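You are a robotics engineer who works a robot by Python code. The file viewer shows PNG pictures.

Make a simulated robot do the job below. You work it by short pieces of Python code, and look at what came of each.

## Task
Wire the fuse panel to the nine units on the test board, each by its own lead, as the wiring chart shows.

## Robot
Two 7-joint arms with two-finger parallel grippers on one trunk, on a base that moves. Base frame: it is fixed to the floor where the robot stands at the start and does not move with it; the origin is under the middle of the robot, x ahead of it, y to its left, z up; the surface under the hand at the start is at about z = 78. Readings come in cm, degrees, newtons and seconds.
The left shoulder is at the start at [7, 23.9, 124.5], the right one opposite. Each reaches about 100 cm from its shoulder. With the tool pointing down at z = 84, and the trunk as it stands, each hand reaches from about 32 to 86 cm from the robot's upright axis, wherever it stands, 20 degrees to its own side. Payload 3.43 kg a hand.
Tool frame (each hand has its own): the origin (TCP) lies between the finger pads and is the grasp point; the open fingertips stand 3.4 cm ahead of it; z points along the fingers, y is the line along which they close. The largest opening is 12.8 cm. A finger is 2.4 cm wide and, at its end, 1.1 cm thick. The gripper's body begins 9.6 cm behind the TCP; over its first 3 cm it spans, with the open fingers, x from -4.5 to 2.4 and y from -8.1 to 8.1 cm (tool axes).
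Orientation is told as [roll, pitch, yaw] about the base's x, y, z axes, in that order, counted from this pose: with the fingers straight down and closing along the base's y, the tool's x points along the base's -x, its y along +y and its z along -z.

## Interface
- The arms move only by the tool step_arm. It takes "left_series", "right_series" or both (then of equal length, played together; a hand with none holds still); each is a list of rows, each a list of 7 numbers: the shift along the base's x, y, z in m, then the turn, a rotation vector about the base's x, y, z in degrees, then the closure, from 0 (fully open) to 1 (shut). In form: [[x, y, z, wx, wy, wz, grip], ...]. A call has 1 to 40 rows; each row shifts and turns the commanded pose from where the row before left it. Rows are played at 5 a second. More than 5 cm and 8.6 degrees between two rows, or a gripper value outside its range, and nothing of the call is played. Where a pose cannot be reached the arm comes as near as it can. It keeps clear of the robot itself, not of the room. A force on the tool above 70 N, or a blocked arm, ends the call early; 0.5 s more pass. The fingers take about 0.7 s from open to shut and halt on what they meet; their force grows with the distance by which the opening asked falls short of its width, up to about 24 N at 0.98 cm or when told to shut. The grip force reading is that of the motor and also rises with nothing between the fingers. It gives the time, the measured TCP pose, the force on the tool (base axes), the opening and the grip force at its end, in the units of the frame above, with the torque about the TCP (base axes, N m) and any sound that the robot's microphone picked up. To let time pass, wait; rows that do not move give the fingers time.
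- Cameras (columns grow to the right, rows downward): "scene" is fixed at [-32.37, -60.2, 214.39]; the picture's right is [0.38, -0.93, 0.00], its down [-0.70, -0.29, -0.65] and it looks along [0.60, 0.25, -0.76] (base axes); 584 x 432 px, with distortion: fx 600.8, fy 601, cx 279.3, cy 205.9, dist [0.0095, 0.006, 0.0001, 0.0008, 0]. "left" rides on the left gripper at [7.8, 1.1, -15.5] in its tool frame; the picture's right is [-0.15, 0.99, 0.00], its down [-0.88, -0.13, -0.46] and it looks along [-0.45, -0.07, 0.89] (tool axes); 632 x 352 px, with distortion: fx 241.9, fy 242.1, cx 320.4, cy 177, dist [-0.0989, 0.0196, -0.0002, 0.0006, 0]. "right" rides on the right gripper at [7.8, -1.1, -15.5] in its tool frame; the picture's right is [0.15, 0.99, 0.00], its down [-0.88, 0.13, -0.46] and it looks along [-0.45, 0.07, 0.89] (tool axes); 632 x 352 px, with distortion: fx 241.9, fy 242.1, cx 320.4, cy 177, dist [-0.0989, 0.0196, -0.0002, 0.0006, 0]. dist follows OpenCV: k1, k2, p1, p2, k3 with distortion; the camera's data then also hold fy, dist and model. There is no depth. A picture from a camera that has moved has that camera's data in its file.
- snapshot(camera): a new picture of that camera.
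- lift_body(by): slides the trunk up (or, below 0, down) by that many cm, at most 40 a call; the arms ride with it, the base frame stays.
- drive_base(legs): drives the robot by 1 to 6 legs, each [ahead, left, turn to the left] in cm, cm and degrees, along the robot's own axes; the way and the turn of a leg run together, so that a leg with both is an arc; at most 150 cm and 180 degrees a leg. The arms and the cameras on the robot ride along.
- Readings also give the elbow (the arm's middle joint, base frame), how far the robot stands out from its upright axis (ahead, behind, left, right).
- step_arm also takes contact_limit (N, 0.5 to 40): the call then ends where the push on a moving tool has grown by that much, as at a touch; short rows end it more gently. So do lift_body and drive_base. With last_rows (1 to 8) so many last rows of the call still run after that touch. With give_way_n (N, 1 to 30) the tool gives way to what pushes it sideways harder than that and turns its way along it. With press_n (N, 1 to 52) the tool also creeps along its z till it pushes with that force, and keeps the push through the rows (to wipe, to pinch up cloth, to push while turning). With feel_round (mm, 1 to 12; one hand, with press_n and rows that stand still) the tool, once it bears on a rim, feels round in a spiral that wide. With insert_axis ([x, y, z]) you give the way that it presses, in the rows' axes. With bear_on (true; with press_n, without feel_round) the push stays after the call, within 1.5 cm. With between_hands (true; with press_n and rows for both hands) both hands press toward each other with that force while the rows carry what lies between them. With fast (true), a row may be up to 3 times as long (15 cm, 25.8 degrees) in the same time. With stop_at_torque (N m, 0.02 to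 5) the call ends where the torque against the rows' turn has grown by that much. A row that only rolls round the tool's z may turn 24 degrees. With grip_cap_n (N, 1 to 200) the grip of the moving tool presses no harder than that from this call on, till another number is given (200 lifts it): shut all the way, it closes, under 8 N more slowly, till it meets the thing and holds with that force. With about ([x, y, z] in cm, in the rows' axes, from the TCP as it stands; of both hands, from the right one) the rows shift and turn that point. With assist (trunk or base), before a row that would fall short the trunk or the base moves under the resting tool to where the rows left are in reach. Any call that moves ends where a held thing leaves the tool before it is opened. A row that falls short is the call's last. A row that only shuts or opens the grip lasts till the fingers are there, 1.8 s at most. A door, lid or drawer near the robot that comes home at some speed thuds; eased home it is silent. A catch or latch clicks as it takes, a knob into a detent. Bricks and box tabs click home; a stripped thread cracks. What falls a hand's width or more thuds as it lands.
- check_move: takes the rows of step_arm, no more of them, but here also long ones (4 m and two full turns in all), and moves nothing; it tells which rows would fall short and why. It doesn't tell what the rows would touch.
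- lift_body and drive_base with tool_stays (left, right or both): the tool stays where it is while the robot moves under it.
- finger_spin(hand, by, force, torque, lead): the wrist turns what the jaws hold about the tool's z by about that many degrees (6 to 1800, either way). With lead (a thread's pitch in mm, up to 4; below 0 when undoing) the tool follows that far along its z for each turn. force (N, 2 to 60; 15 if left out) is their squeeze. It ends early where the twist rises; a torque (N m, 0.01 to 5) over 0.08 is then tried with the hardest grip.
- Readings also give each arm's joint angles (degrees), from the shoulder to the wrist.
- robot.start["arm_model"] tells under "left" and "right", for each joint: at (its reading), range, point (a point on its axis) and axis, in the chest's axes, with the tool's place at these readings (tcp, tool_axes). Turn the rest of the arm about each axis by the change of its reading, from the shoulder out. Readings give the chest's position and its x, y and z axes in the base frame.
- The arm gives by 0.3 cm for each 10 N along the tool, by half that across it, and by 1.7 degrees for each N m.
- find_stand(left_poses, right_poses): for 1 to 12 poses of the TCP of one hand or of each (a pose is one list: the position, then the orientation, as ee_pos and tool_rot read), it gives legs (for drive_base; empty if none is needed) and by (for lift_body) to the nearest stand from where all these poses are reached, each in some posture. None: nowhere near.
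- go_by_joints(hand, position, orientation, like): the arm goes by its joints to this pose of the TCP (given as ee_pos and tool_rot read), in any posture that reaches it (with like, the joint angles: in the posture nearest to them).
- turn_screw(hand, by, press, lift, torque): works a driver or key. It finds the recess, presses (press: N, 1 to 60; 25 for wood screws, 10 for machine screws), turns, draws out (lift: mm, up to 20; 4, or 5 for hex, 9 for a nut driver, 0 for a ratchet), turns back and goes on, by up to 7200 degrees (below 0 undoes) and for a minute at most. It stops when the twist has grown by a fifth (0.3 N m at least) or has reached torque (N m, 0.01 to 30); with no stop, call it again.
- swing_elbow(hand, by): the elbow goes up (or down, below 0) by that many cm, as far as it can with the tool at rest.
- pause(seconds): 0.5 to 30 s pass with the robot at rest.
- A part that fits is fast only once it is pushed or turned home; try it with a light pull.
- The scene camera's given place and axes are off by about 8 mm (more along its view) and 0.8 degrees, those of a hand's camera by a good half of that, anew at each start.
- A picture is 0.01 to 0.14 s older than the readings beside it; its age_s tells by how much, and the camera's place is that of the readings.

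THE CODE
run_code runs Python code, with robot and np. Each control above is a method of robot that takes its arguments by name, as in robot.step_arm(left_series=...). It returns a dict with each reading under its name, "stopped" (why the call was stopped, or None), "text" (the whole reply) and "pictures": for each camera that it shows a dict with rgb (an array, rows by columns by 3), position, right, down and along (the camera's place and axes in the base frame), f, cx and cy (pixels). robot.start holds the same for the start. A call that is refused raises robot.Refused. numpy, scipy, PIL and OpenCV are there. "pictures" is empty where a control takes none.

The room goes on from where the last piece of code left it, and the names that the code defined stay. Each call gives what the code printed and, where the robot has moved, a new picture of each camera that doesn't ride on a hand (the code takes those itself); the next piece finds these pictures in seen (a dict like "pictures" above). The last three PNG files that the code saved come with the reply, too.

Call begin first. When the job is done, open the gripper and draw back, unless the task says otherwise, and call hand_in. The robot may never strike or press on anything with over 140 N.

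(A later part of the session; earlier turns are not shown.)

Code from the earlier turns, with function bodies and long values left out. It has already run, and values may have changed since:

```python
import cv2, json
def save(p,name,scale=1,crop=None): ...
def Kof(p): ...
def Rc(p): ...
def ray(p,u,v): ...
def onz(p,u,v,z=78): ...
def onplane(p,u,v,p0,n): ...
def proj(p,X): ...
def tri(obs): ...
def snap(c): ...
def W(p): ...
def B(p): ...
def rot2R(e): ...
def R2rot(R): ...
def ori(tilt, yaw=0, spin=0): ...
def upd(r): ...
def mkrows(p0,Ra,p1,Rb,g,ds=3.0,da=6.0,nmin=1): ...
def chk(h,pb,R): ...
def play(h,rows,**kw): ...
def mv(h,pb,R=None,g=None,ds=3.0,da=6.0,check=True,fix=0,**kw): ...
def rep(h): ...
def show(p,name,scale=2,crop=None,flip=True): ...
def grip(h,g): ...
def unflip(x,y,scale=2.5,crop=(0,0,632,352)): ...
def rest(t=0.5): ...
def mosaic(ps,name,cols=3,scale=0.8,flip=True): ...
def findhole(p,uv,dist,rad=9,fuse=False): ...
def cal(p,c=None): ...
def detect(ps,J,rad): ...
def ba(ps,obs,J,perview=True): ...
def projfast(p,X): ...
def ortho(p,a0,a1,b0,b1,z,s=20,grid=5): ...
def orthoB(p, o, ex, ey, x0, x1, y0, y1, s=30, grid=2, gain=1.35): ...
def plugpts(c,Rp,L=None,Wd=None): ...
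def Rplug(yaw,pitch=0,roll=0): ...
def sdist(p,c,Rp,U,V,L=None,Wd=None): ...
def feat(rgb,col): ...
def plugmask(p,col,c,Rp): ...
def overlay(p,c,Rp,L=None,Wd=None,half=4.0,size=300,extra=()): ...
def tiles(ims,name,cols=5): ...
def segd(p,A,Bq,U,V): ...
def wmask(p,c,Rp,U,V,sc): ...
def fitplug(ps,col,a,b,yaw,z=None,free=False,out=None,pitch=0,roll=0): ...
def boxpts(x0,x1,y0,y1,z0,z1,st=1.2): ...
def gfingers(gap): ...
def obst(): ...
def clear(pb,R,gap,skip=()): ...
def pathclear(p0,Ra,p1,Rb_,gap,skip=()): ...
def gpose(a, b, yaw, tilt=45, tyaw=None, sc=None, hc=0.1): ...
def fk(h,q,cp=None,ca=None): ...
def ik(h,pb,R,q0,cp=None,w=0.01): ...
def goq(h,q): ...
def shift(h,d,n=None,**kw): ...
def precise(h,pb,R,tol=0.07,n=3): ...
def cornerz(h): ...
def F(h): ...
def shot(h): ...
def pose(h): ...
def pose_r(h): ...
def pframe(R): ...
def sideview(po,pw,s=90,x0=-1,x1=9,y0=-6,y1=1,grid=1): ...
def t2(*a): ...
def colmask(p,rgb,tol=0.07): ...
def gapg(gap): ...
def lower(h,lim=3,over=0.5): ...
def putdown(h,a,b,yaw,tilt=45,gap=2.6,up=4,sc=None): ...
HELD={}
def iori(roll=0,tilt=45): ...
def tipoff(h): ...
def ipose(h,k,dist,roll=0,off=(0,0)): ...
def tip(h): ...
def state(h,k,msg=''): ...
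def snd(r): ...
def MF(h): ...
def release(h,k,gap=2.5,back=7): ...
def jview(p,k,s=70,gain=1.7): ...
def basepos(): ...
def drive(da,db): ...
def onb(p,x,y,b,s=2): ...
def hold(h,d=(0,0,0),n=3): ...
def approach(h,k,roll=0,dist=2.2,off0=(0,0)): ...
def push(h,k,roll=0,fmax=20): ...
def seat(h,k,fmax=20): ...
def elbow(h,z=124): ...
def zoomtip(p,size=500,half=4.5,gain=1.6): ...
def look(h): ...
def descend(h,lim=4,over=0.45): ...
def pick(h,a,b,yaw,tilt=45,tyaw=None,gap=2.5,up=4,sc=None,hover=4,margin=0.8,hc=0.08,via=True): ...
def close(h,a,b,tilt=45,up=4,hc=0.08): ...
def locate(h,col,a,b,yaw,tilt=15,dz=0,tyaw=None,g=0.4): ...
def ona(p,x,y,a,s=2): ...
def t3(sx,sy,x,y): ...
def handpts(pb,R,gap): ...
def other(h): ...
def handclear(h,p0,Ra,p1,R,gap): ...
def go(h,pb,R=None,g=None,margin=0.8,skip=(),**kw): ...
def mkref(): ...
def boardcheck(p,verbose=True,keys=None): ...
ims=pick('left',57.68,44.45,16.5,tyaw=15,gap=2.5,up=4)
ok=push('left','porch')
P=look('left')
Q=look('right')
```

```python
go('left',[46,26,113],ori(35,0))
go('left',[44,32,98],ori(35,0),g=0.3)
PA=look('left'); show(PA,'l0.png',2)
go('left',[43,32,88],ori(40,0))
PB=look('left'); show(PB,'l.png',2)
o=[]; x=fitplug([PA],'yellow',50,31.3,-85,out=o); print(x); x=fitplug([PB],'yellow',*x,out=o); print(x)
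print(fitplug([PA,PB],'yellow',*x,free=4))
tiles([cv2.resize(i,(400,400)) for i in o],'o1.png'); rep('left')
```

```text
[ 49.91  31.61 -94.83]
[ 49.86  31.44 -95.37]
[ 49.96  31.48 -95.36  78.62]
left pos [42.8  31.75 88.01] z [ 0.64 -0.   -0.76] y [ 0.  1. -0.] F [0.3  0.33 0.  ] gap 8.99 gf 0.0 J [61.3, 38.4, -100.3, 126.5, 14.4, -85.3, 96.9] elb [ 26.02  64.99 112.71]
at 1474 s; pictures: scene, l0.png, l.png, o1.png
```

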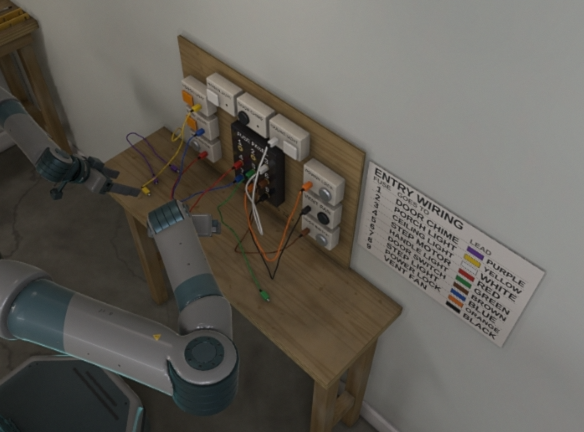

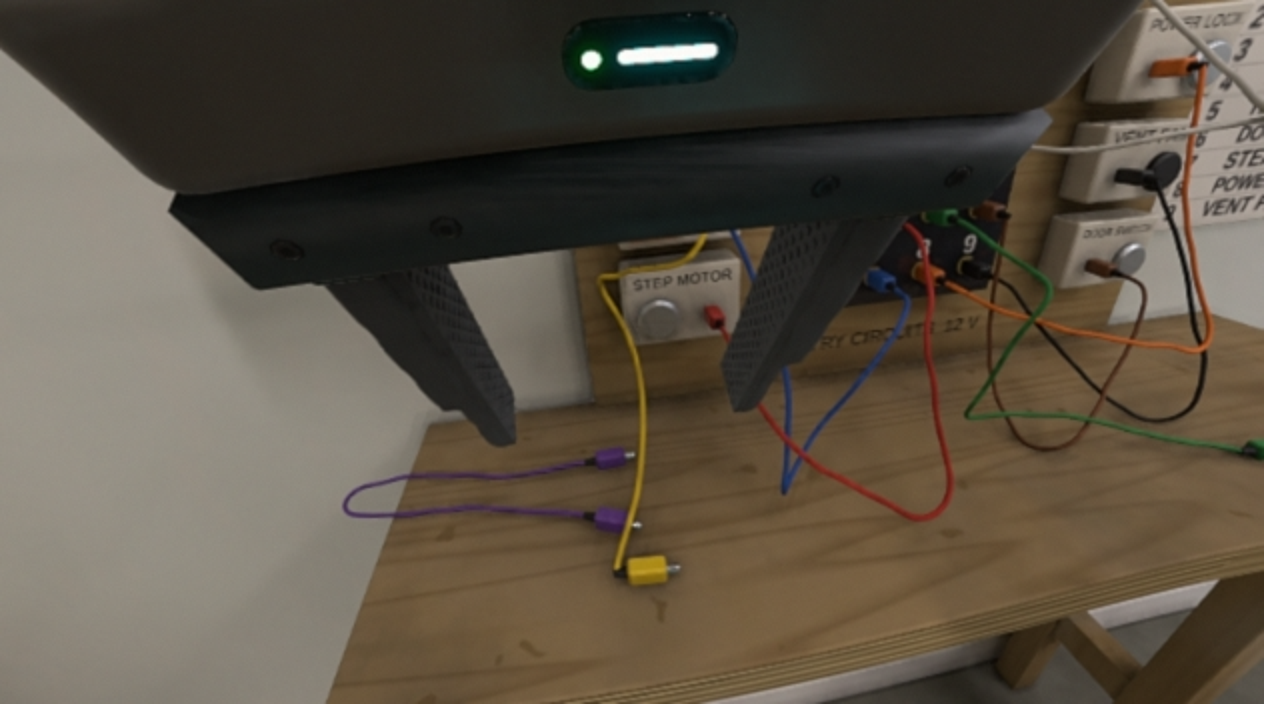

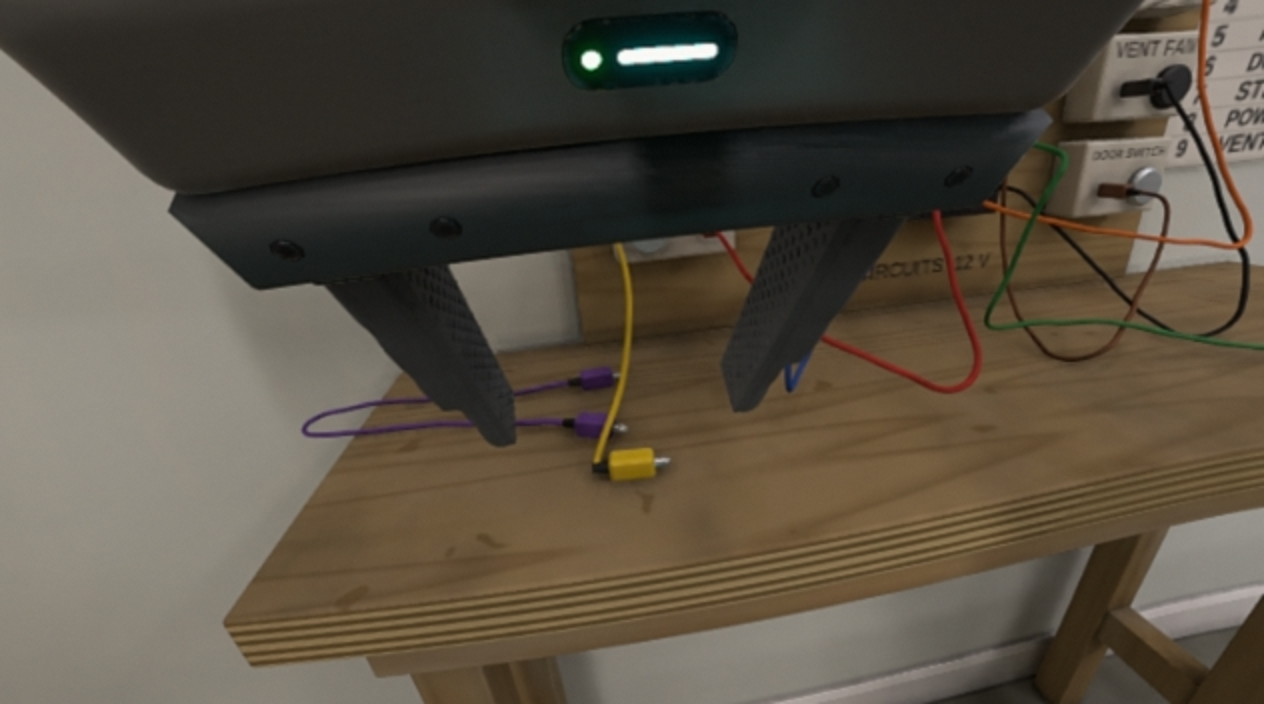

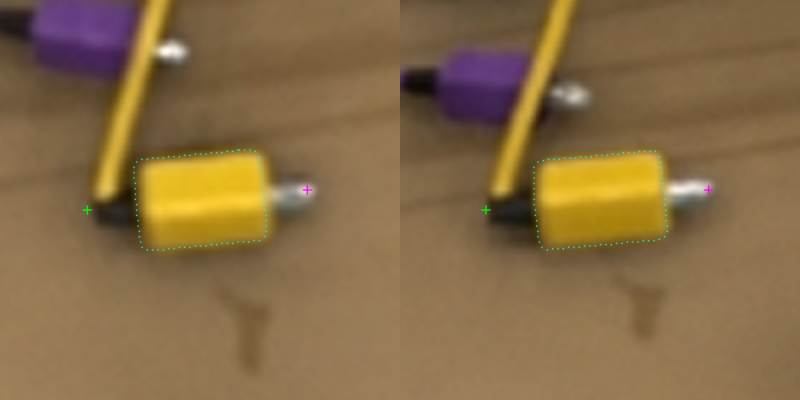

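```python
xY=np.array([49.92,31.5,-95.3])
go('left',[42,42,92],ori(40,-30),g=0.3)
elbow('left',124)
go('left',[48,42,88],ori(45,-88))
PC=look('left'); show(PC,'l.png',2); rep('left')
```

```text
left pos [47.93 41.83 88.09] z [ 0.02 -0.7  -0.71] y [ 1.    0.04 -0.  ] F [ 0.17 -0.15 -0.8 ] gap 8.99 gf 0.1 J [46.1, 51.7, -61.0, 87.6, 107.1, -61.2, -71.6] elb [ 16.79  72.87 111.45]
at 1480 s; pictures: scene, l.png
```

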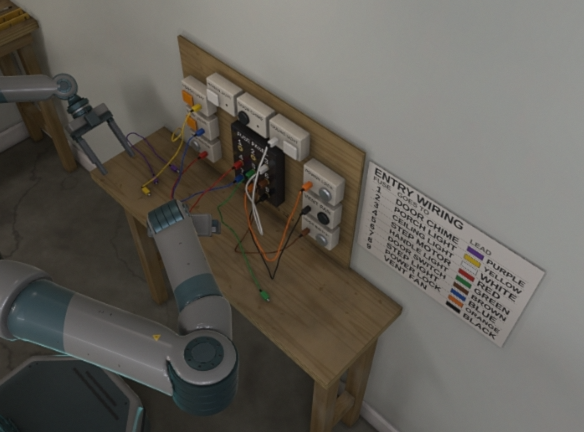

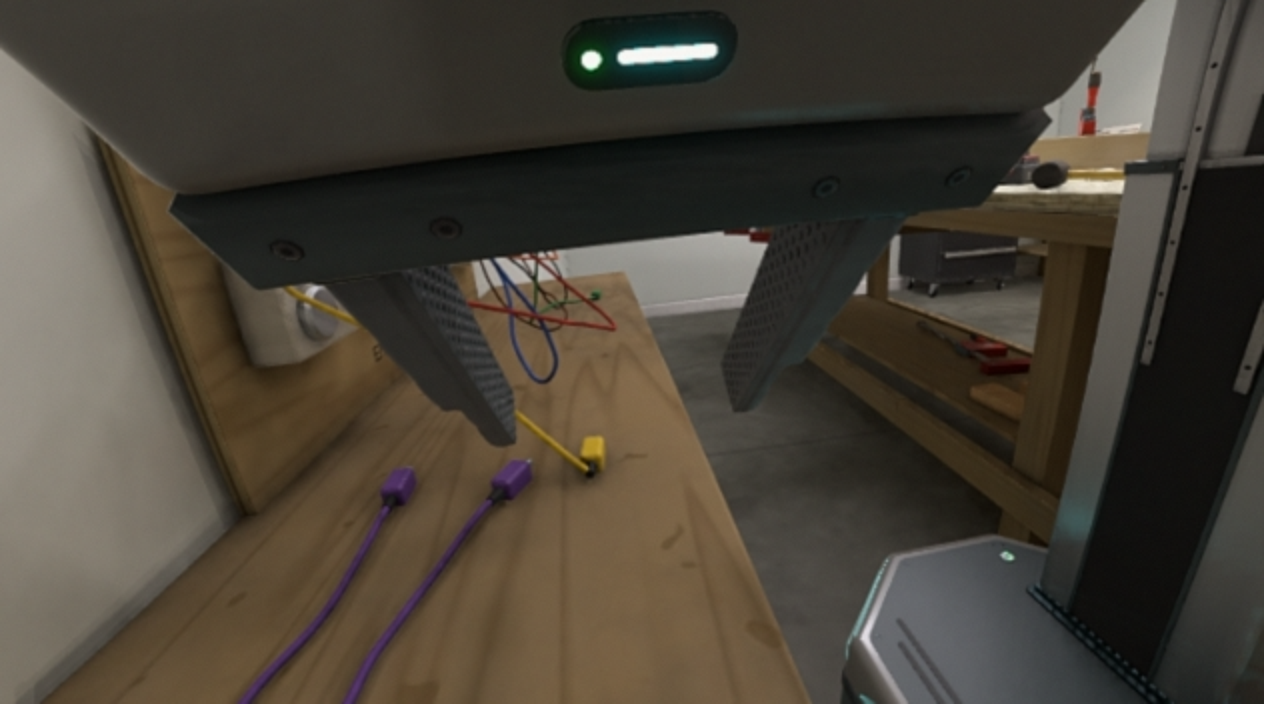

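```python
print(fitplug([PA,PB,PC],'yellow',*xY,free=4))
grip('left',gapg(2.6))
pb,R=gpose(xY[0],xY[1],xY[2],45,-93,-0.85)
go('left',pb+[0,-0.7,6.5],R); Z=[zoomtip(look('left'),400)]
go('left',pb+[0,-0.7,1.9],R,skip=('ftable',),ds=1.0); Z.append(zoomtip(look('left'),400))
go('left',pb+[0,0,1.9],R,skip=('ftable',),ds=1.0); P=look('left'); Z.append(zoomtip(P,400))
tiles(Z,'o1.png'); print(fitplug([P],'yellow',*xY)); rep('left')
```

```text
[ 50.26  31.43 -99.47  78.41]
[  50.21   31.23 -101.43]
left pos [50.08 33.93 83.2 ] z [-0.04 -0.71 -0.7 ] y [ 1.   -0.06 -0.  ] F [ 0.12  0.8  -0.1 ] gap 2.6 gf 0.1 J [46.7, 39.6, -63.1, 77.7, 103.8, -62.2, -76.1] elb [ 21.46  66.13 107.5 ]
at 1486 s; pictures: scene, o1.png
```

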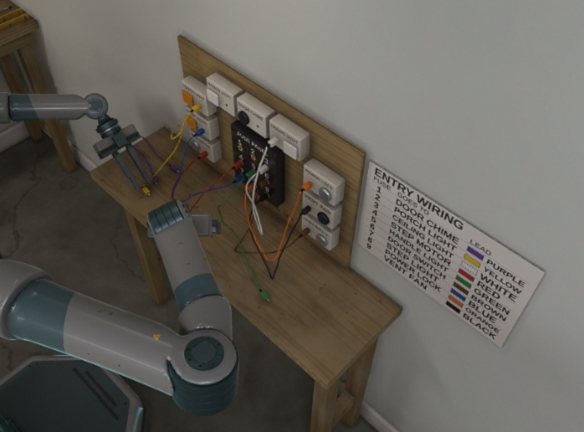

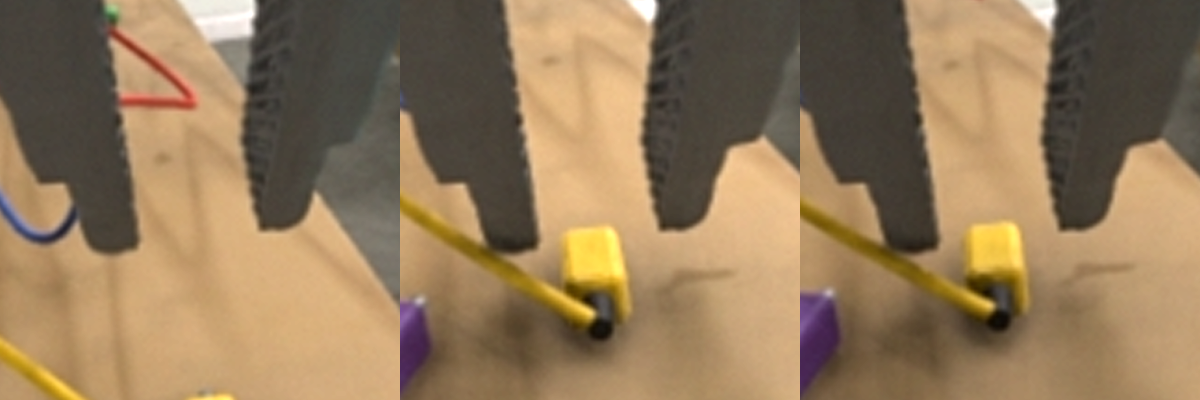

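```python
ims=pick('left',50.15,31.42,-97,tyaw=-94,gap=2.6,up=3,via=False)
tiles(ims,'o1.png'); P=look('left'); show(P,'l.png',2); rep('left')
```

```text
touch True 77.97 xy err [-0.09 -0.  ]
gap 1.31 plug centre in hand [ 2.4   0.09 -2.56] corner 78.02
gap after lift 1.3 F [ 0.22 -0.56 -0.2 ]
left pos [50.28 33.87 84.4 ] z [-0.05 -0.71 -0.71] y [ 1.   -0.07  0.  ] F [-0.13  0.59  0.2 ] gap 1.3 gf 23.8 J [47.4, 39.6, -62.4, 78.5, 103.1, -63.9, -75.1] elb [ 21.79  65.91 107.89]
at 1495 s; pictures: scene, o1.png, l.png
```

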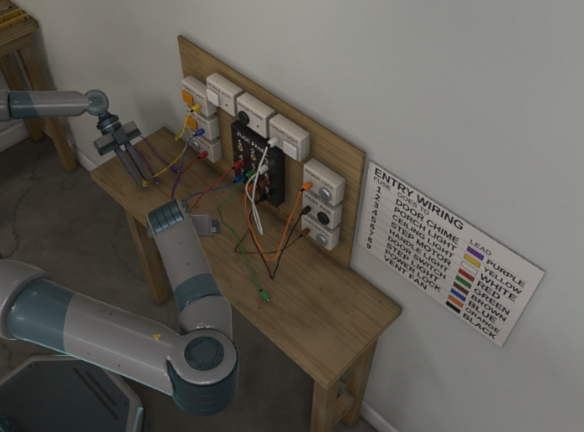

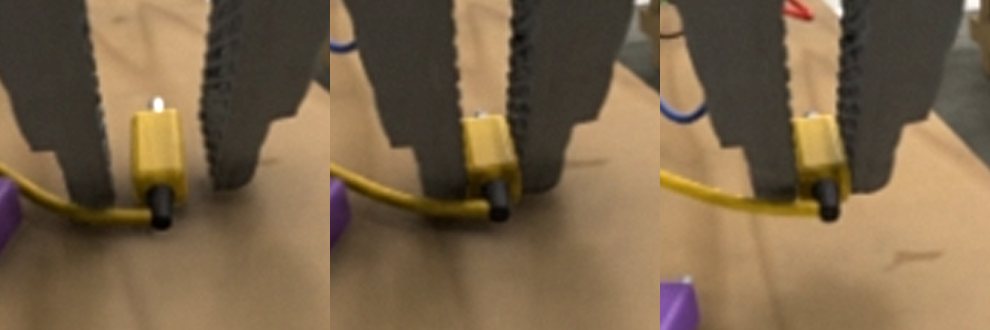

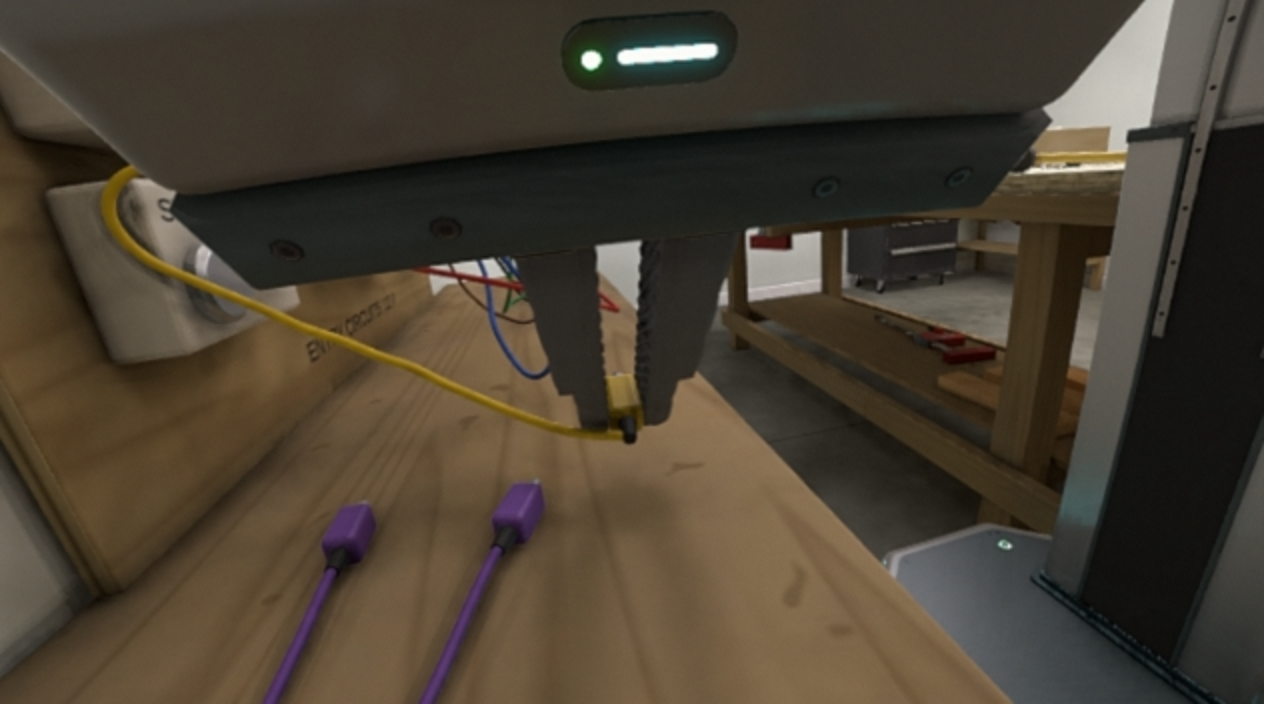

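```python
go('left',[47,30,96],ori(45,-60),ds=2)
elbow('left',122)
go('left',[47,20,104],ori(45,-10),ds=2)
P=look('left'); show(P,'l.png',2); Q=look('right'); show(Q,'r.png',2); rep('left'); rep('right')
```

```text
left pos [ 47.14  19.98 104.29] z [ 0.7  -0.12 -0.71] y [0.17 0.99 0.01] F [ 0.22 -0.02 -0.1 ] gap 1.3 gf 24.2 J [67.7, 24.8, -81.5, 128.0, 27.3, -98.0, 81.6] elb [ 32.53  56.01 115.65]
right pos [ 38.13  -8.26 105.98] z [ 0.41  0.41 -0.82] y [-0.7   0.71  0.  ] F [0.11 0.26 0.3 ] gap 11.55 gf 0.1 J [88.4, 72.7, -97.8, 138.2, 66.8, -52.0, 27.7] elb [ 11.86 -46.8  129.35]
at 1503 s; pictures: scene, l.png, r.png
```

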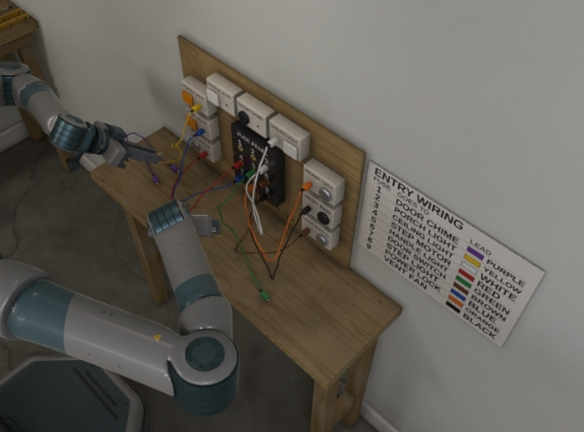

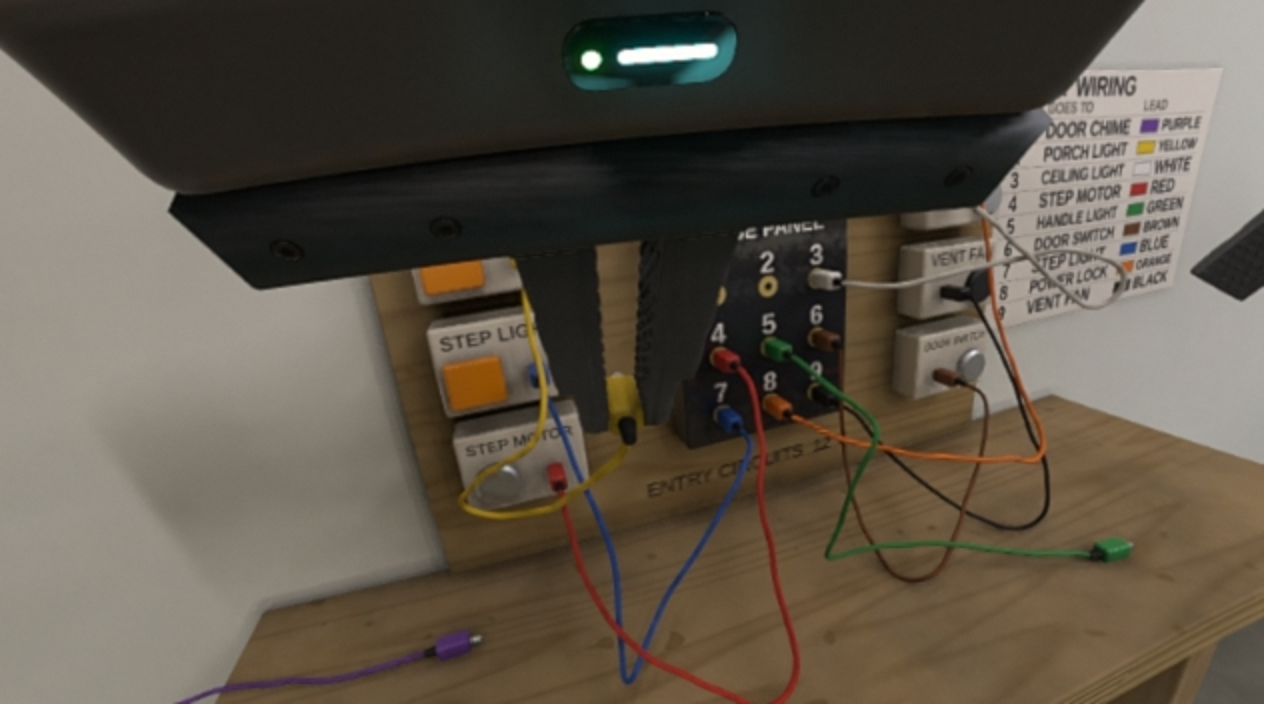

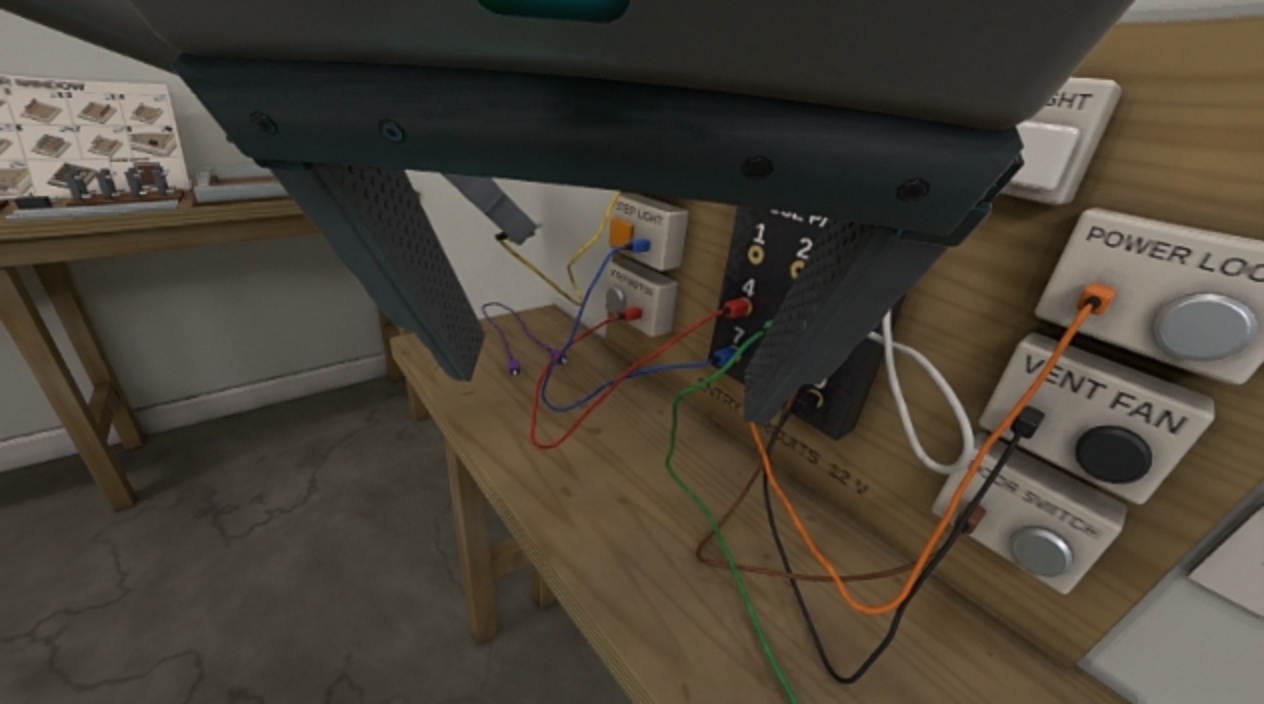

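```python
go('right',[43,-2,106],ori(45,65),g=0.4)
go('right',[46,7,105],ori(48,72))
P=look('left'); Q=look('right'); show(Q,'r.png',2)
save(sideview(Q,P,s=110,x0=-2,x1=7,y0=-6,y1=1),'o1.png'); rep('right')
```

```text
right pos [ 45.75   7.02 104.79] z [ 0.23  0.71 -0.67] y [-0.95  0.31  0.  ] F [-0.37 -0.15  0.7 ] gap 7.61 gf 0.0 J [83.5, 52.7, -97.2, 118.6, 86.5, -33.3, -8.1] elb [ 24.35 -38.87 126.46]
at 1507 s; pictures: scene, r.png, o1.png
```

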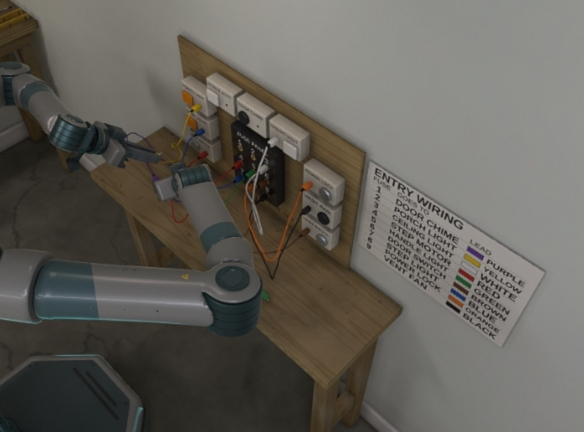

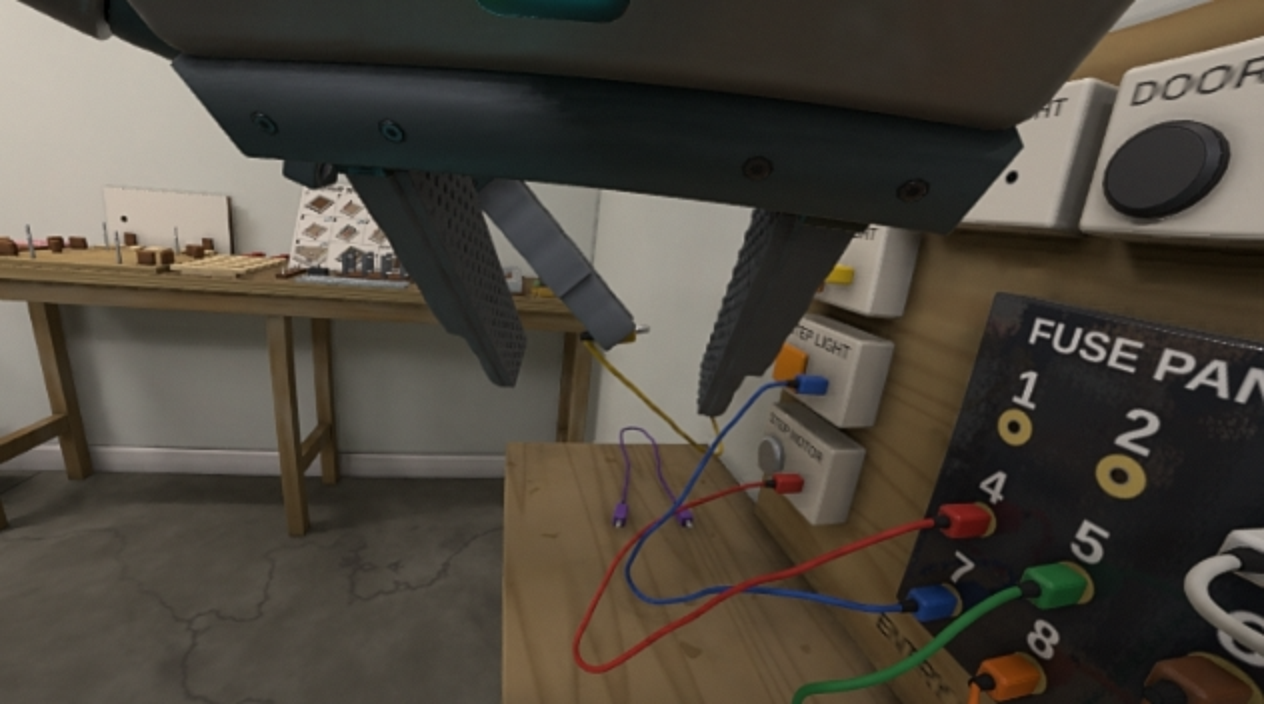

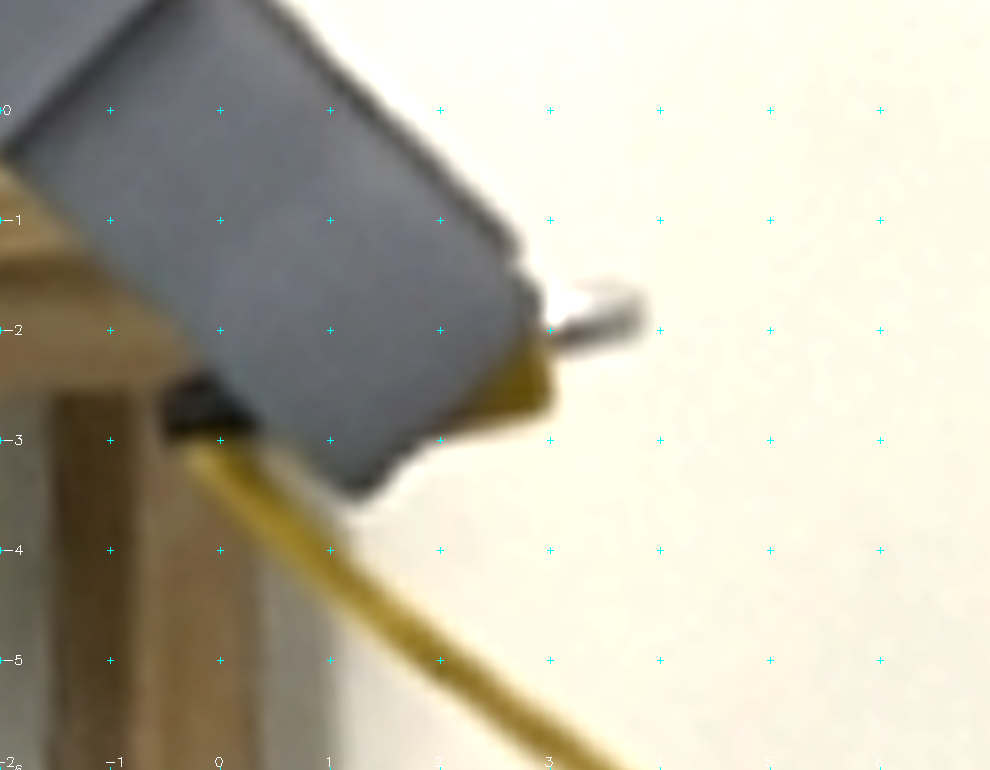

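```python
X,e=tri([(PA,*unflip(925,518,2)),(Q,*unflip(592,668,2))]); print('red apex',B(X),e)
X,e=tri([(PA,*unflip(785,490,2)),(PC,*unflip(543,382,2))]); print('blue apex',B(X),e)
go('right',[41,-4,106],ori(40,60))
go('left',[46,30,98],ori(45,-50),ds=2)
go('left',[48,39,90],ori(45,-98),ds=2)
go('left',[48,39,84],ori(45,-98),ds=2)
go('left',[47.8,26,83.5],ori(45,-100),ds=1.5)
P=look('left'); show(P,'l.png',2); Q=look('right'); show(Q,'r.png',2); rep('left')
```

```text
red apex [48.12 12.94 81.1 ] [0.17, 0.17]
blue apex [54.13 20.06 79.64] [0.13, 0.13]
left pos [47.95 25.81 83.56] z [-0.12 -0.69 -0.71] y [ 0.98 -0.17 -0.  ] F [0.43 0.81 0.6 ] gap 1.3 gf 23.9 J [65.2, 36.0, -96.2, 81.1, 121.1, -46.4, -79.3] elb [ 27.98  63.47 114.41]
at 1519 s; pictures: scene, l.png, r.png
```

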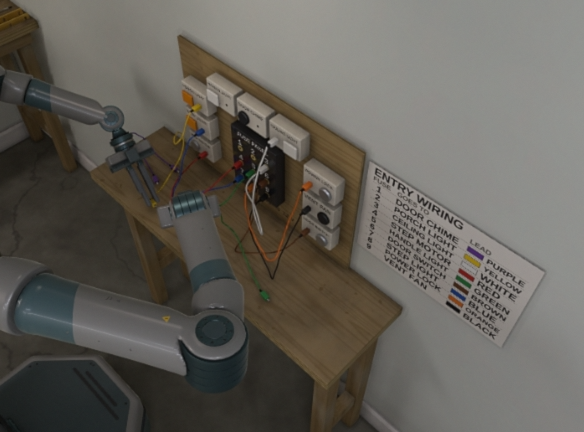

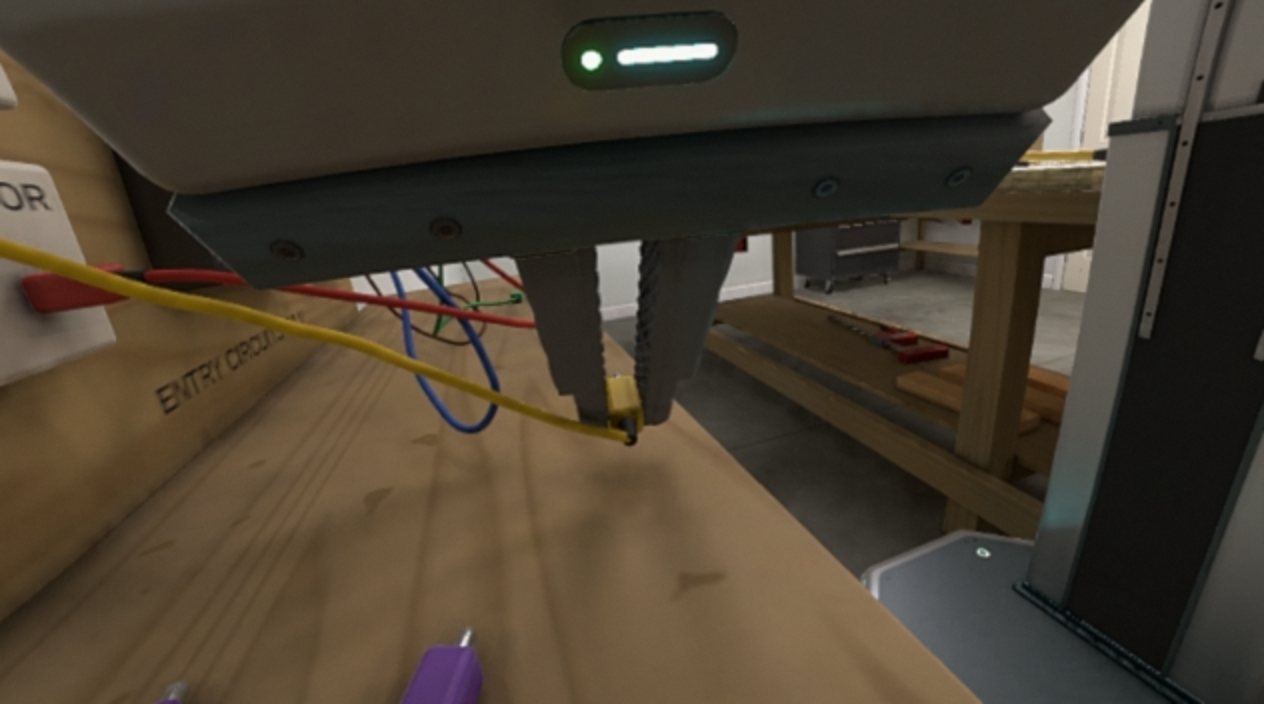

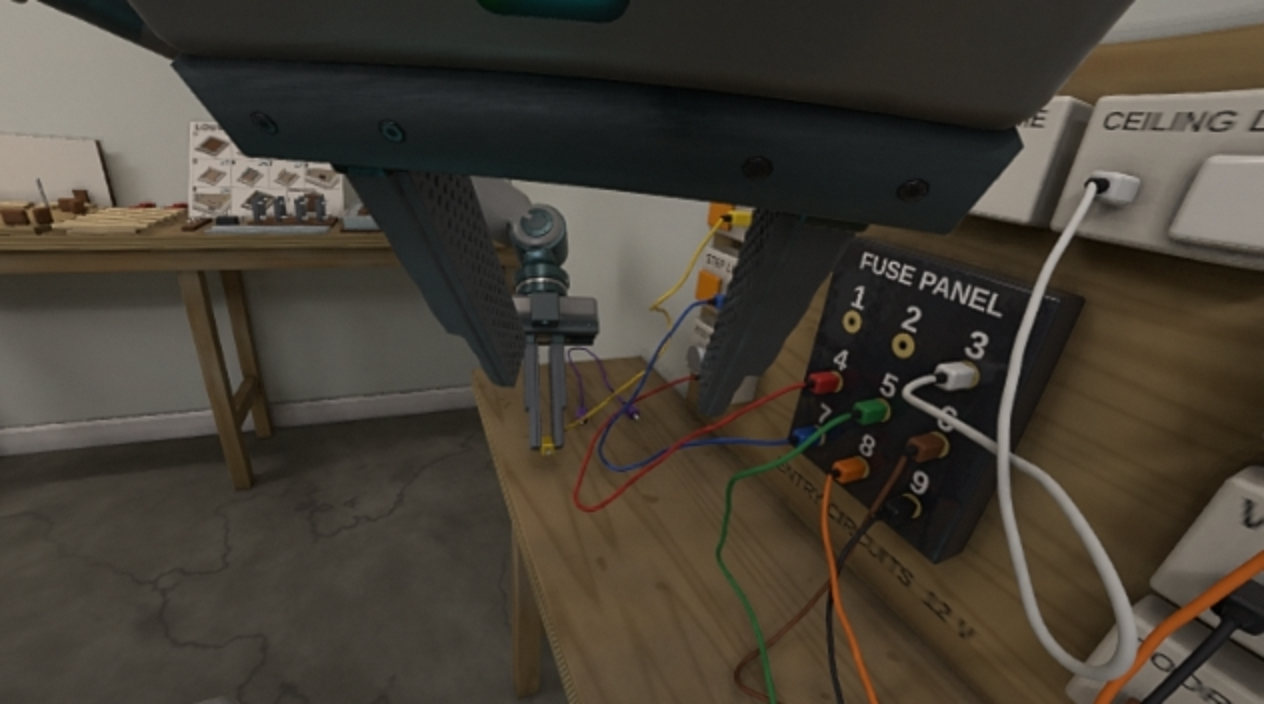

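```python
t=lower('left'); print(t,cornerz('left'))
shift('left',[0,0,0.05]); grip('left',gapg(2.4)); rest(); Z=[zoomtip(look('left'),400)]
shift('left',[0,0,2.2]); P=look('left'); Z.append(zoomtip(P,400))
p,R=pose('left'); c=B(p)+pframe(R)@np.array([1.8,0,0]); o=[]
x=fitplug([P],'yellow',c[0],c[1],-100,out=o); print(c,x); Z.append(cv2.resize(o[0],(400,400)))
Q=look('right'); print(fitplug([Q],'yellow',*x),fitplug([P,Q],'yellow',*x,free=4))
tiles(Z,'o1.png'); show(P,'l.png',2)
```

```text
True 78.00606254165935
[47.66 24.17 83.53] [  47.8    23.67 -119.63]
[  47.76   24.2  -126.15] [  47.87   23.98 -119.36   78.88]
at 1525 s; pictures: scene, o1.png, l.png
```

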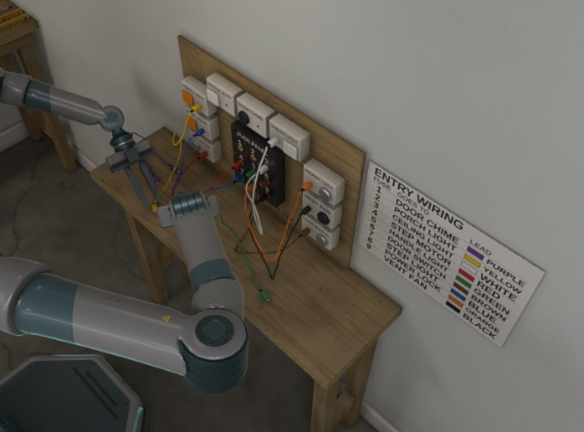

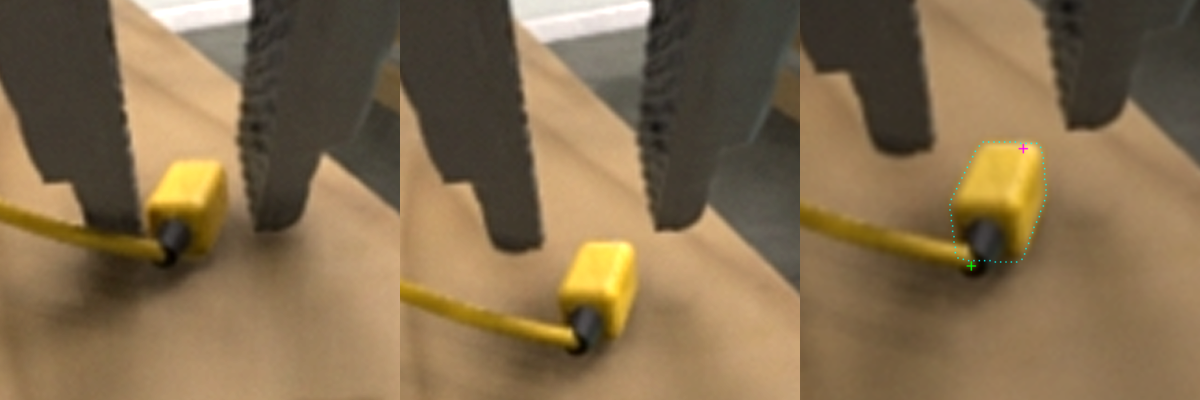

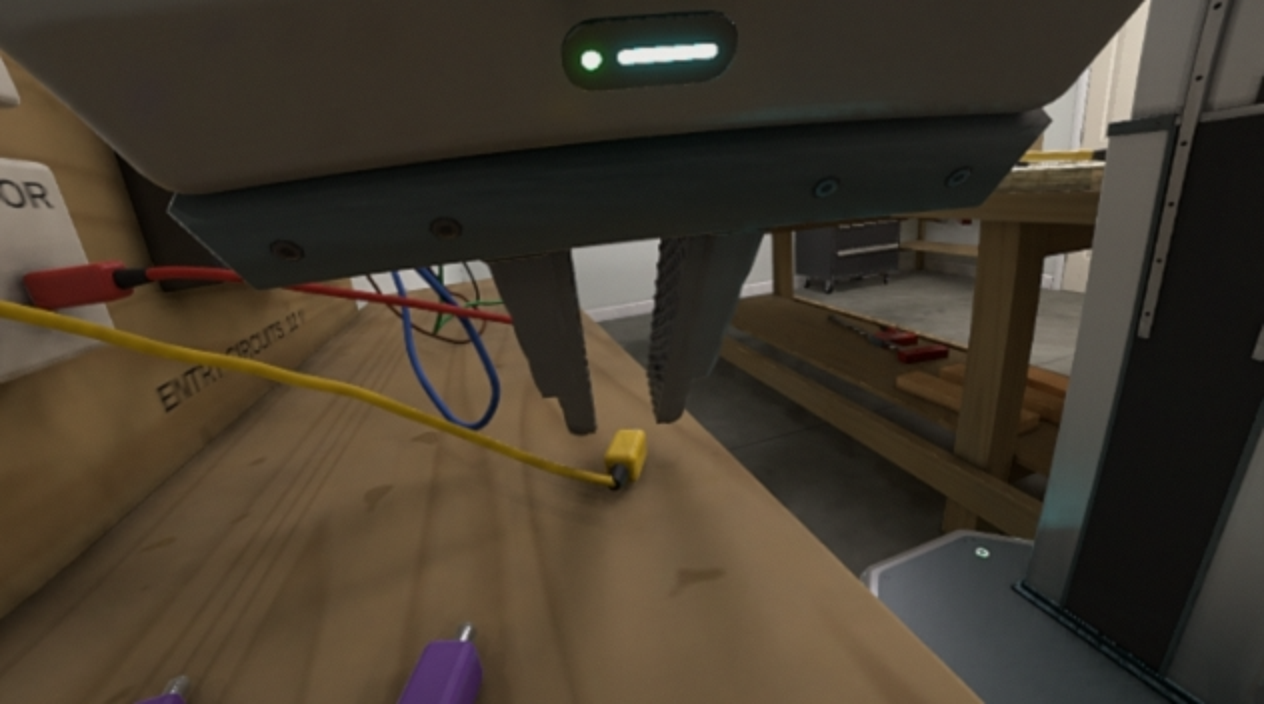

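```python
ims=pick('left',47.85,23.85,-119,tyaw=-110,gap=2.5,up=3,via=False)
tiles(ims,'o1.png'); rep('left')
go('left',[46,28,94],ori(45,-70),ds=2)
go('left',[47,20,104],ori(45,-10),ds=2)
go('right',[46,7,105],ori(48,72))
P=look('left'); Q=look('right'); show(P,'l.png',2)
save(sideview(Q,P,s=110,x0=-2,x1=7,y0=-6,y1=1),'o2.png'); rep('left')
```

```text
touch True 78.07 xy err [ 0.09 -0.09]
gap 1.28 plug centre in hand [ 2.24  0.01 -2.63] corner 78.08
gap after lift 1.28 F [ 1.11 -0.1   1.2 ]
left pos [48.72 25.85 84.3 ] z [-0.24 -0.67 -0.7 ] y [ 0.94 -0.34 -0.  ] F [ 0.3   0.33 -0.5 ] gap 1.28 gf 24.6 J [64.9, 32.3, -92.3, 73.3, 122.7, -58.6, -89.0] elb [ 29.23  61.27 114.18]
left pos [ 46.81  20.04 104.09] z [ 0.7  -0.12 -0.71] y [0.17 0.98 0.  ] F [ 0.5  -0.99  0.  ] gap 1.28 gf 24.0 J [69.8, 25.2, -83.4, 128.6, 28.6, -97.1, 83.6] elb [ 33.14  56.34 116.66]
at 1541 s; pictures: scene, o1.png, l.png, o2.png
```

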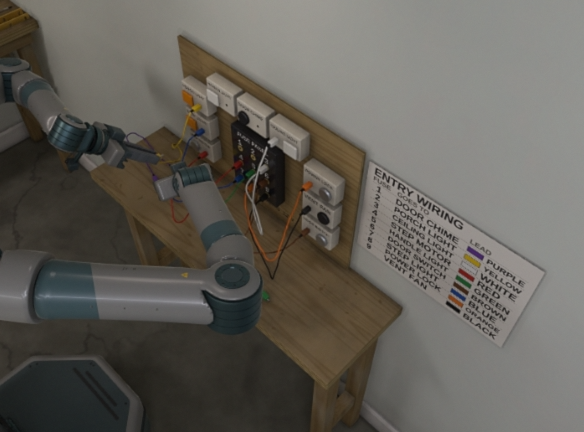

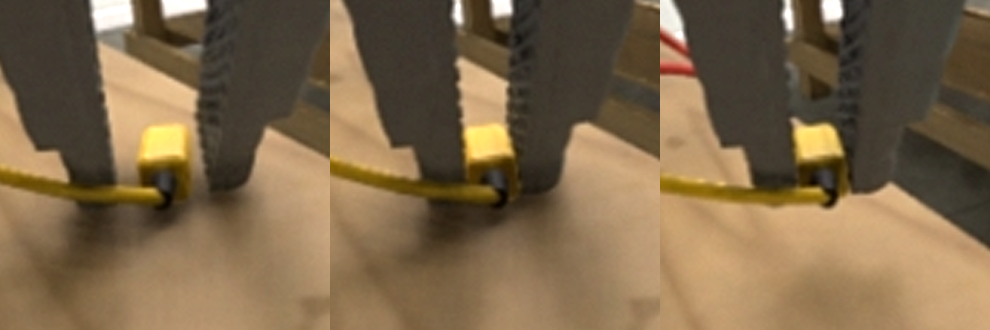

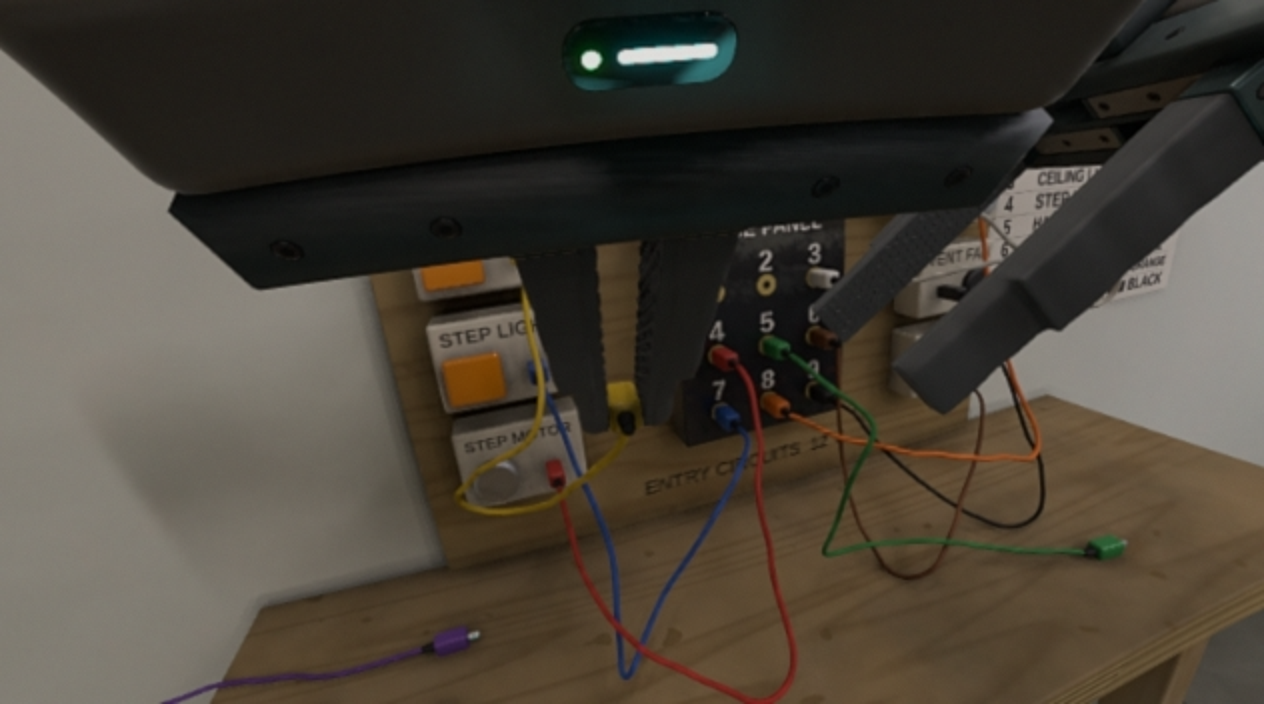

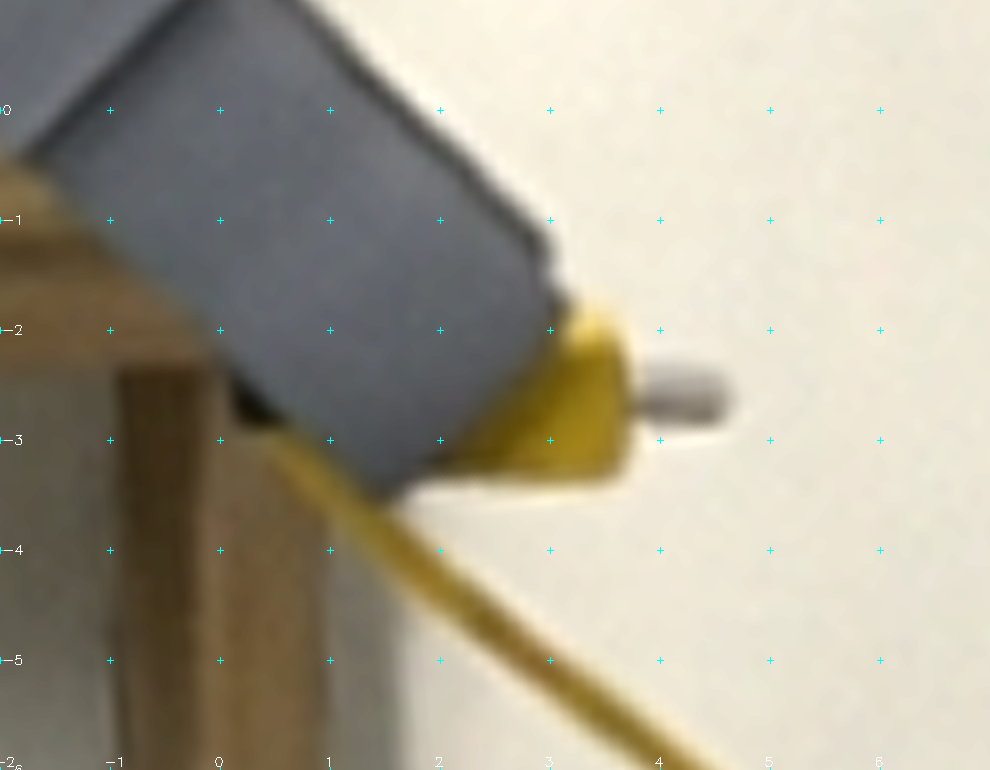

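```python
HELD['left']=np.array([2.42,0,-2.6])
go('right',[41,-4,107],ori(40,60))
go('right',[40,-19,110],ori(38,45))
elbow('left',124)
go('left',[49,10,106],ori(45,0),ds=2)
go('left',[54,1.5,105],ori(45,0),ds=2)
off,P=approach('left','2'); rep('left')
show(P,'l.png',2); Q=look('right'); show(Q,'r.png',2)
```

```text
offsets 1(-0.04,0.04) 4(-0.05,0.05) 6(-0.05,0.05) 9(-0.05,0.10) fan(0.00,0.05) switch(0.00,0.05) 2(-0.05,0.05) porch(-0.05,0.05)
offset [-0.05  0.05] tip [-2.21 -0.03 -0.09]
left pos [ 60.49   1.46 104.02] z [ 0.71 -0.   -0.71] y [0. 1. 0.] F [-0.28  0.43 -0.1 ] gap 1.28 gf 24.3 J [79.9, -3.8, -92.0, 81.2, 35.0, -84.3, 88.2] elb [ 37.06  34.9  123.4 ]
at 1553 s; pictures: scene, l.png, r.png
```

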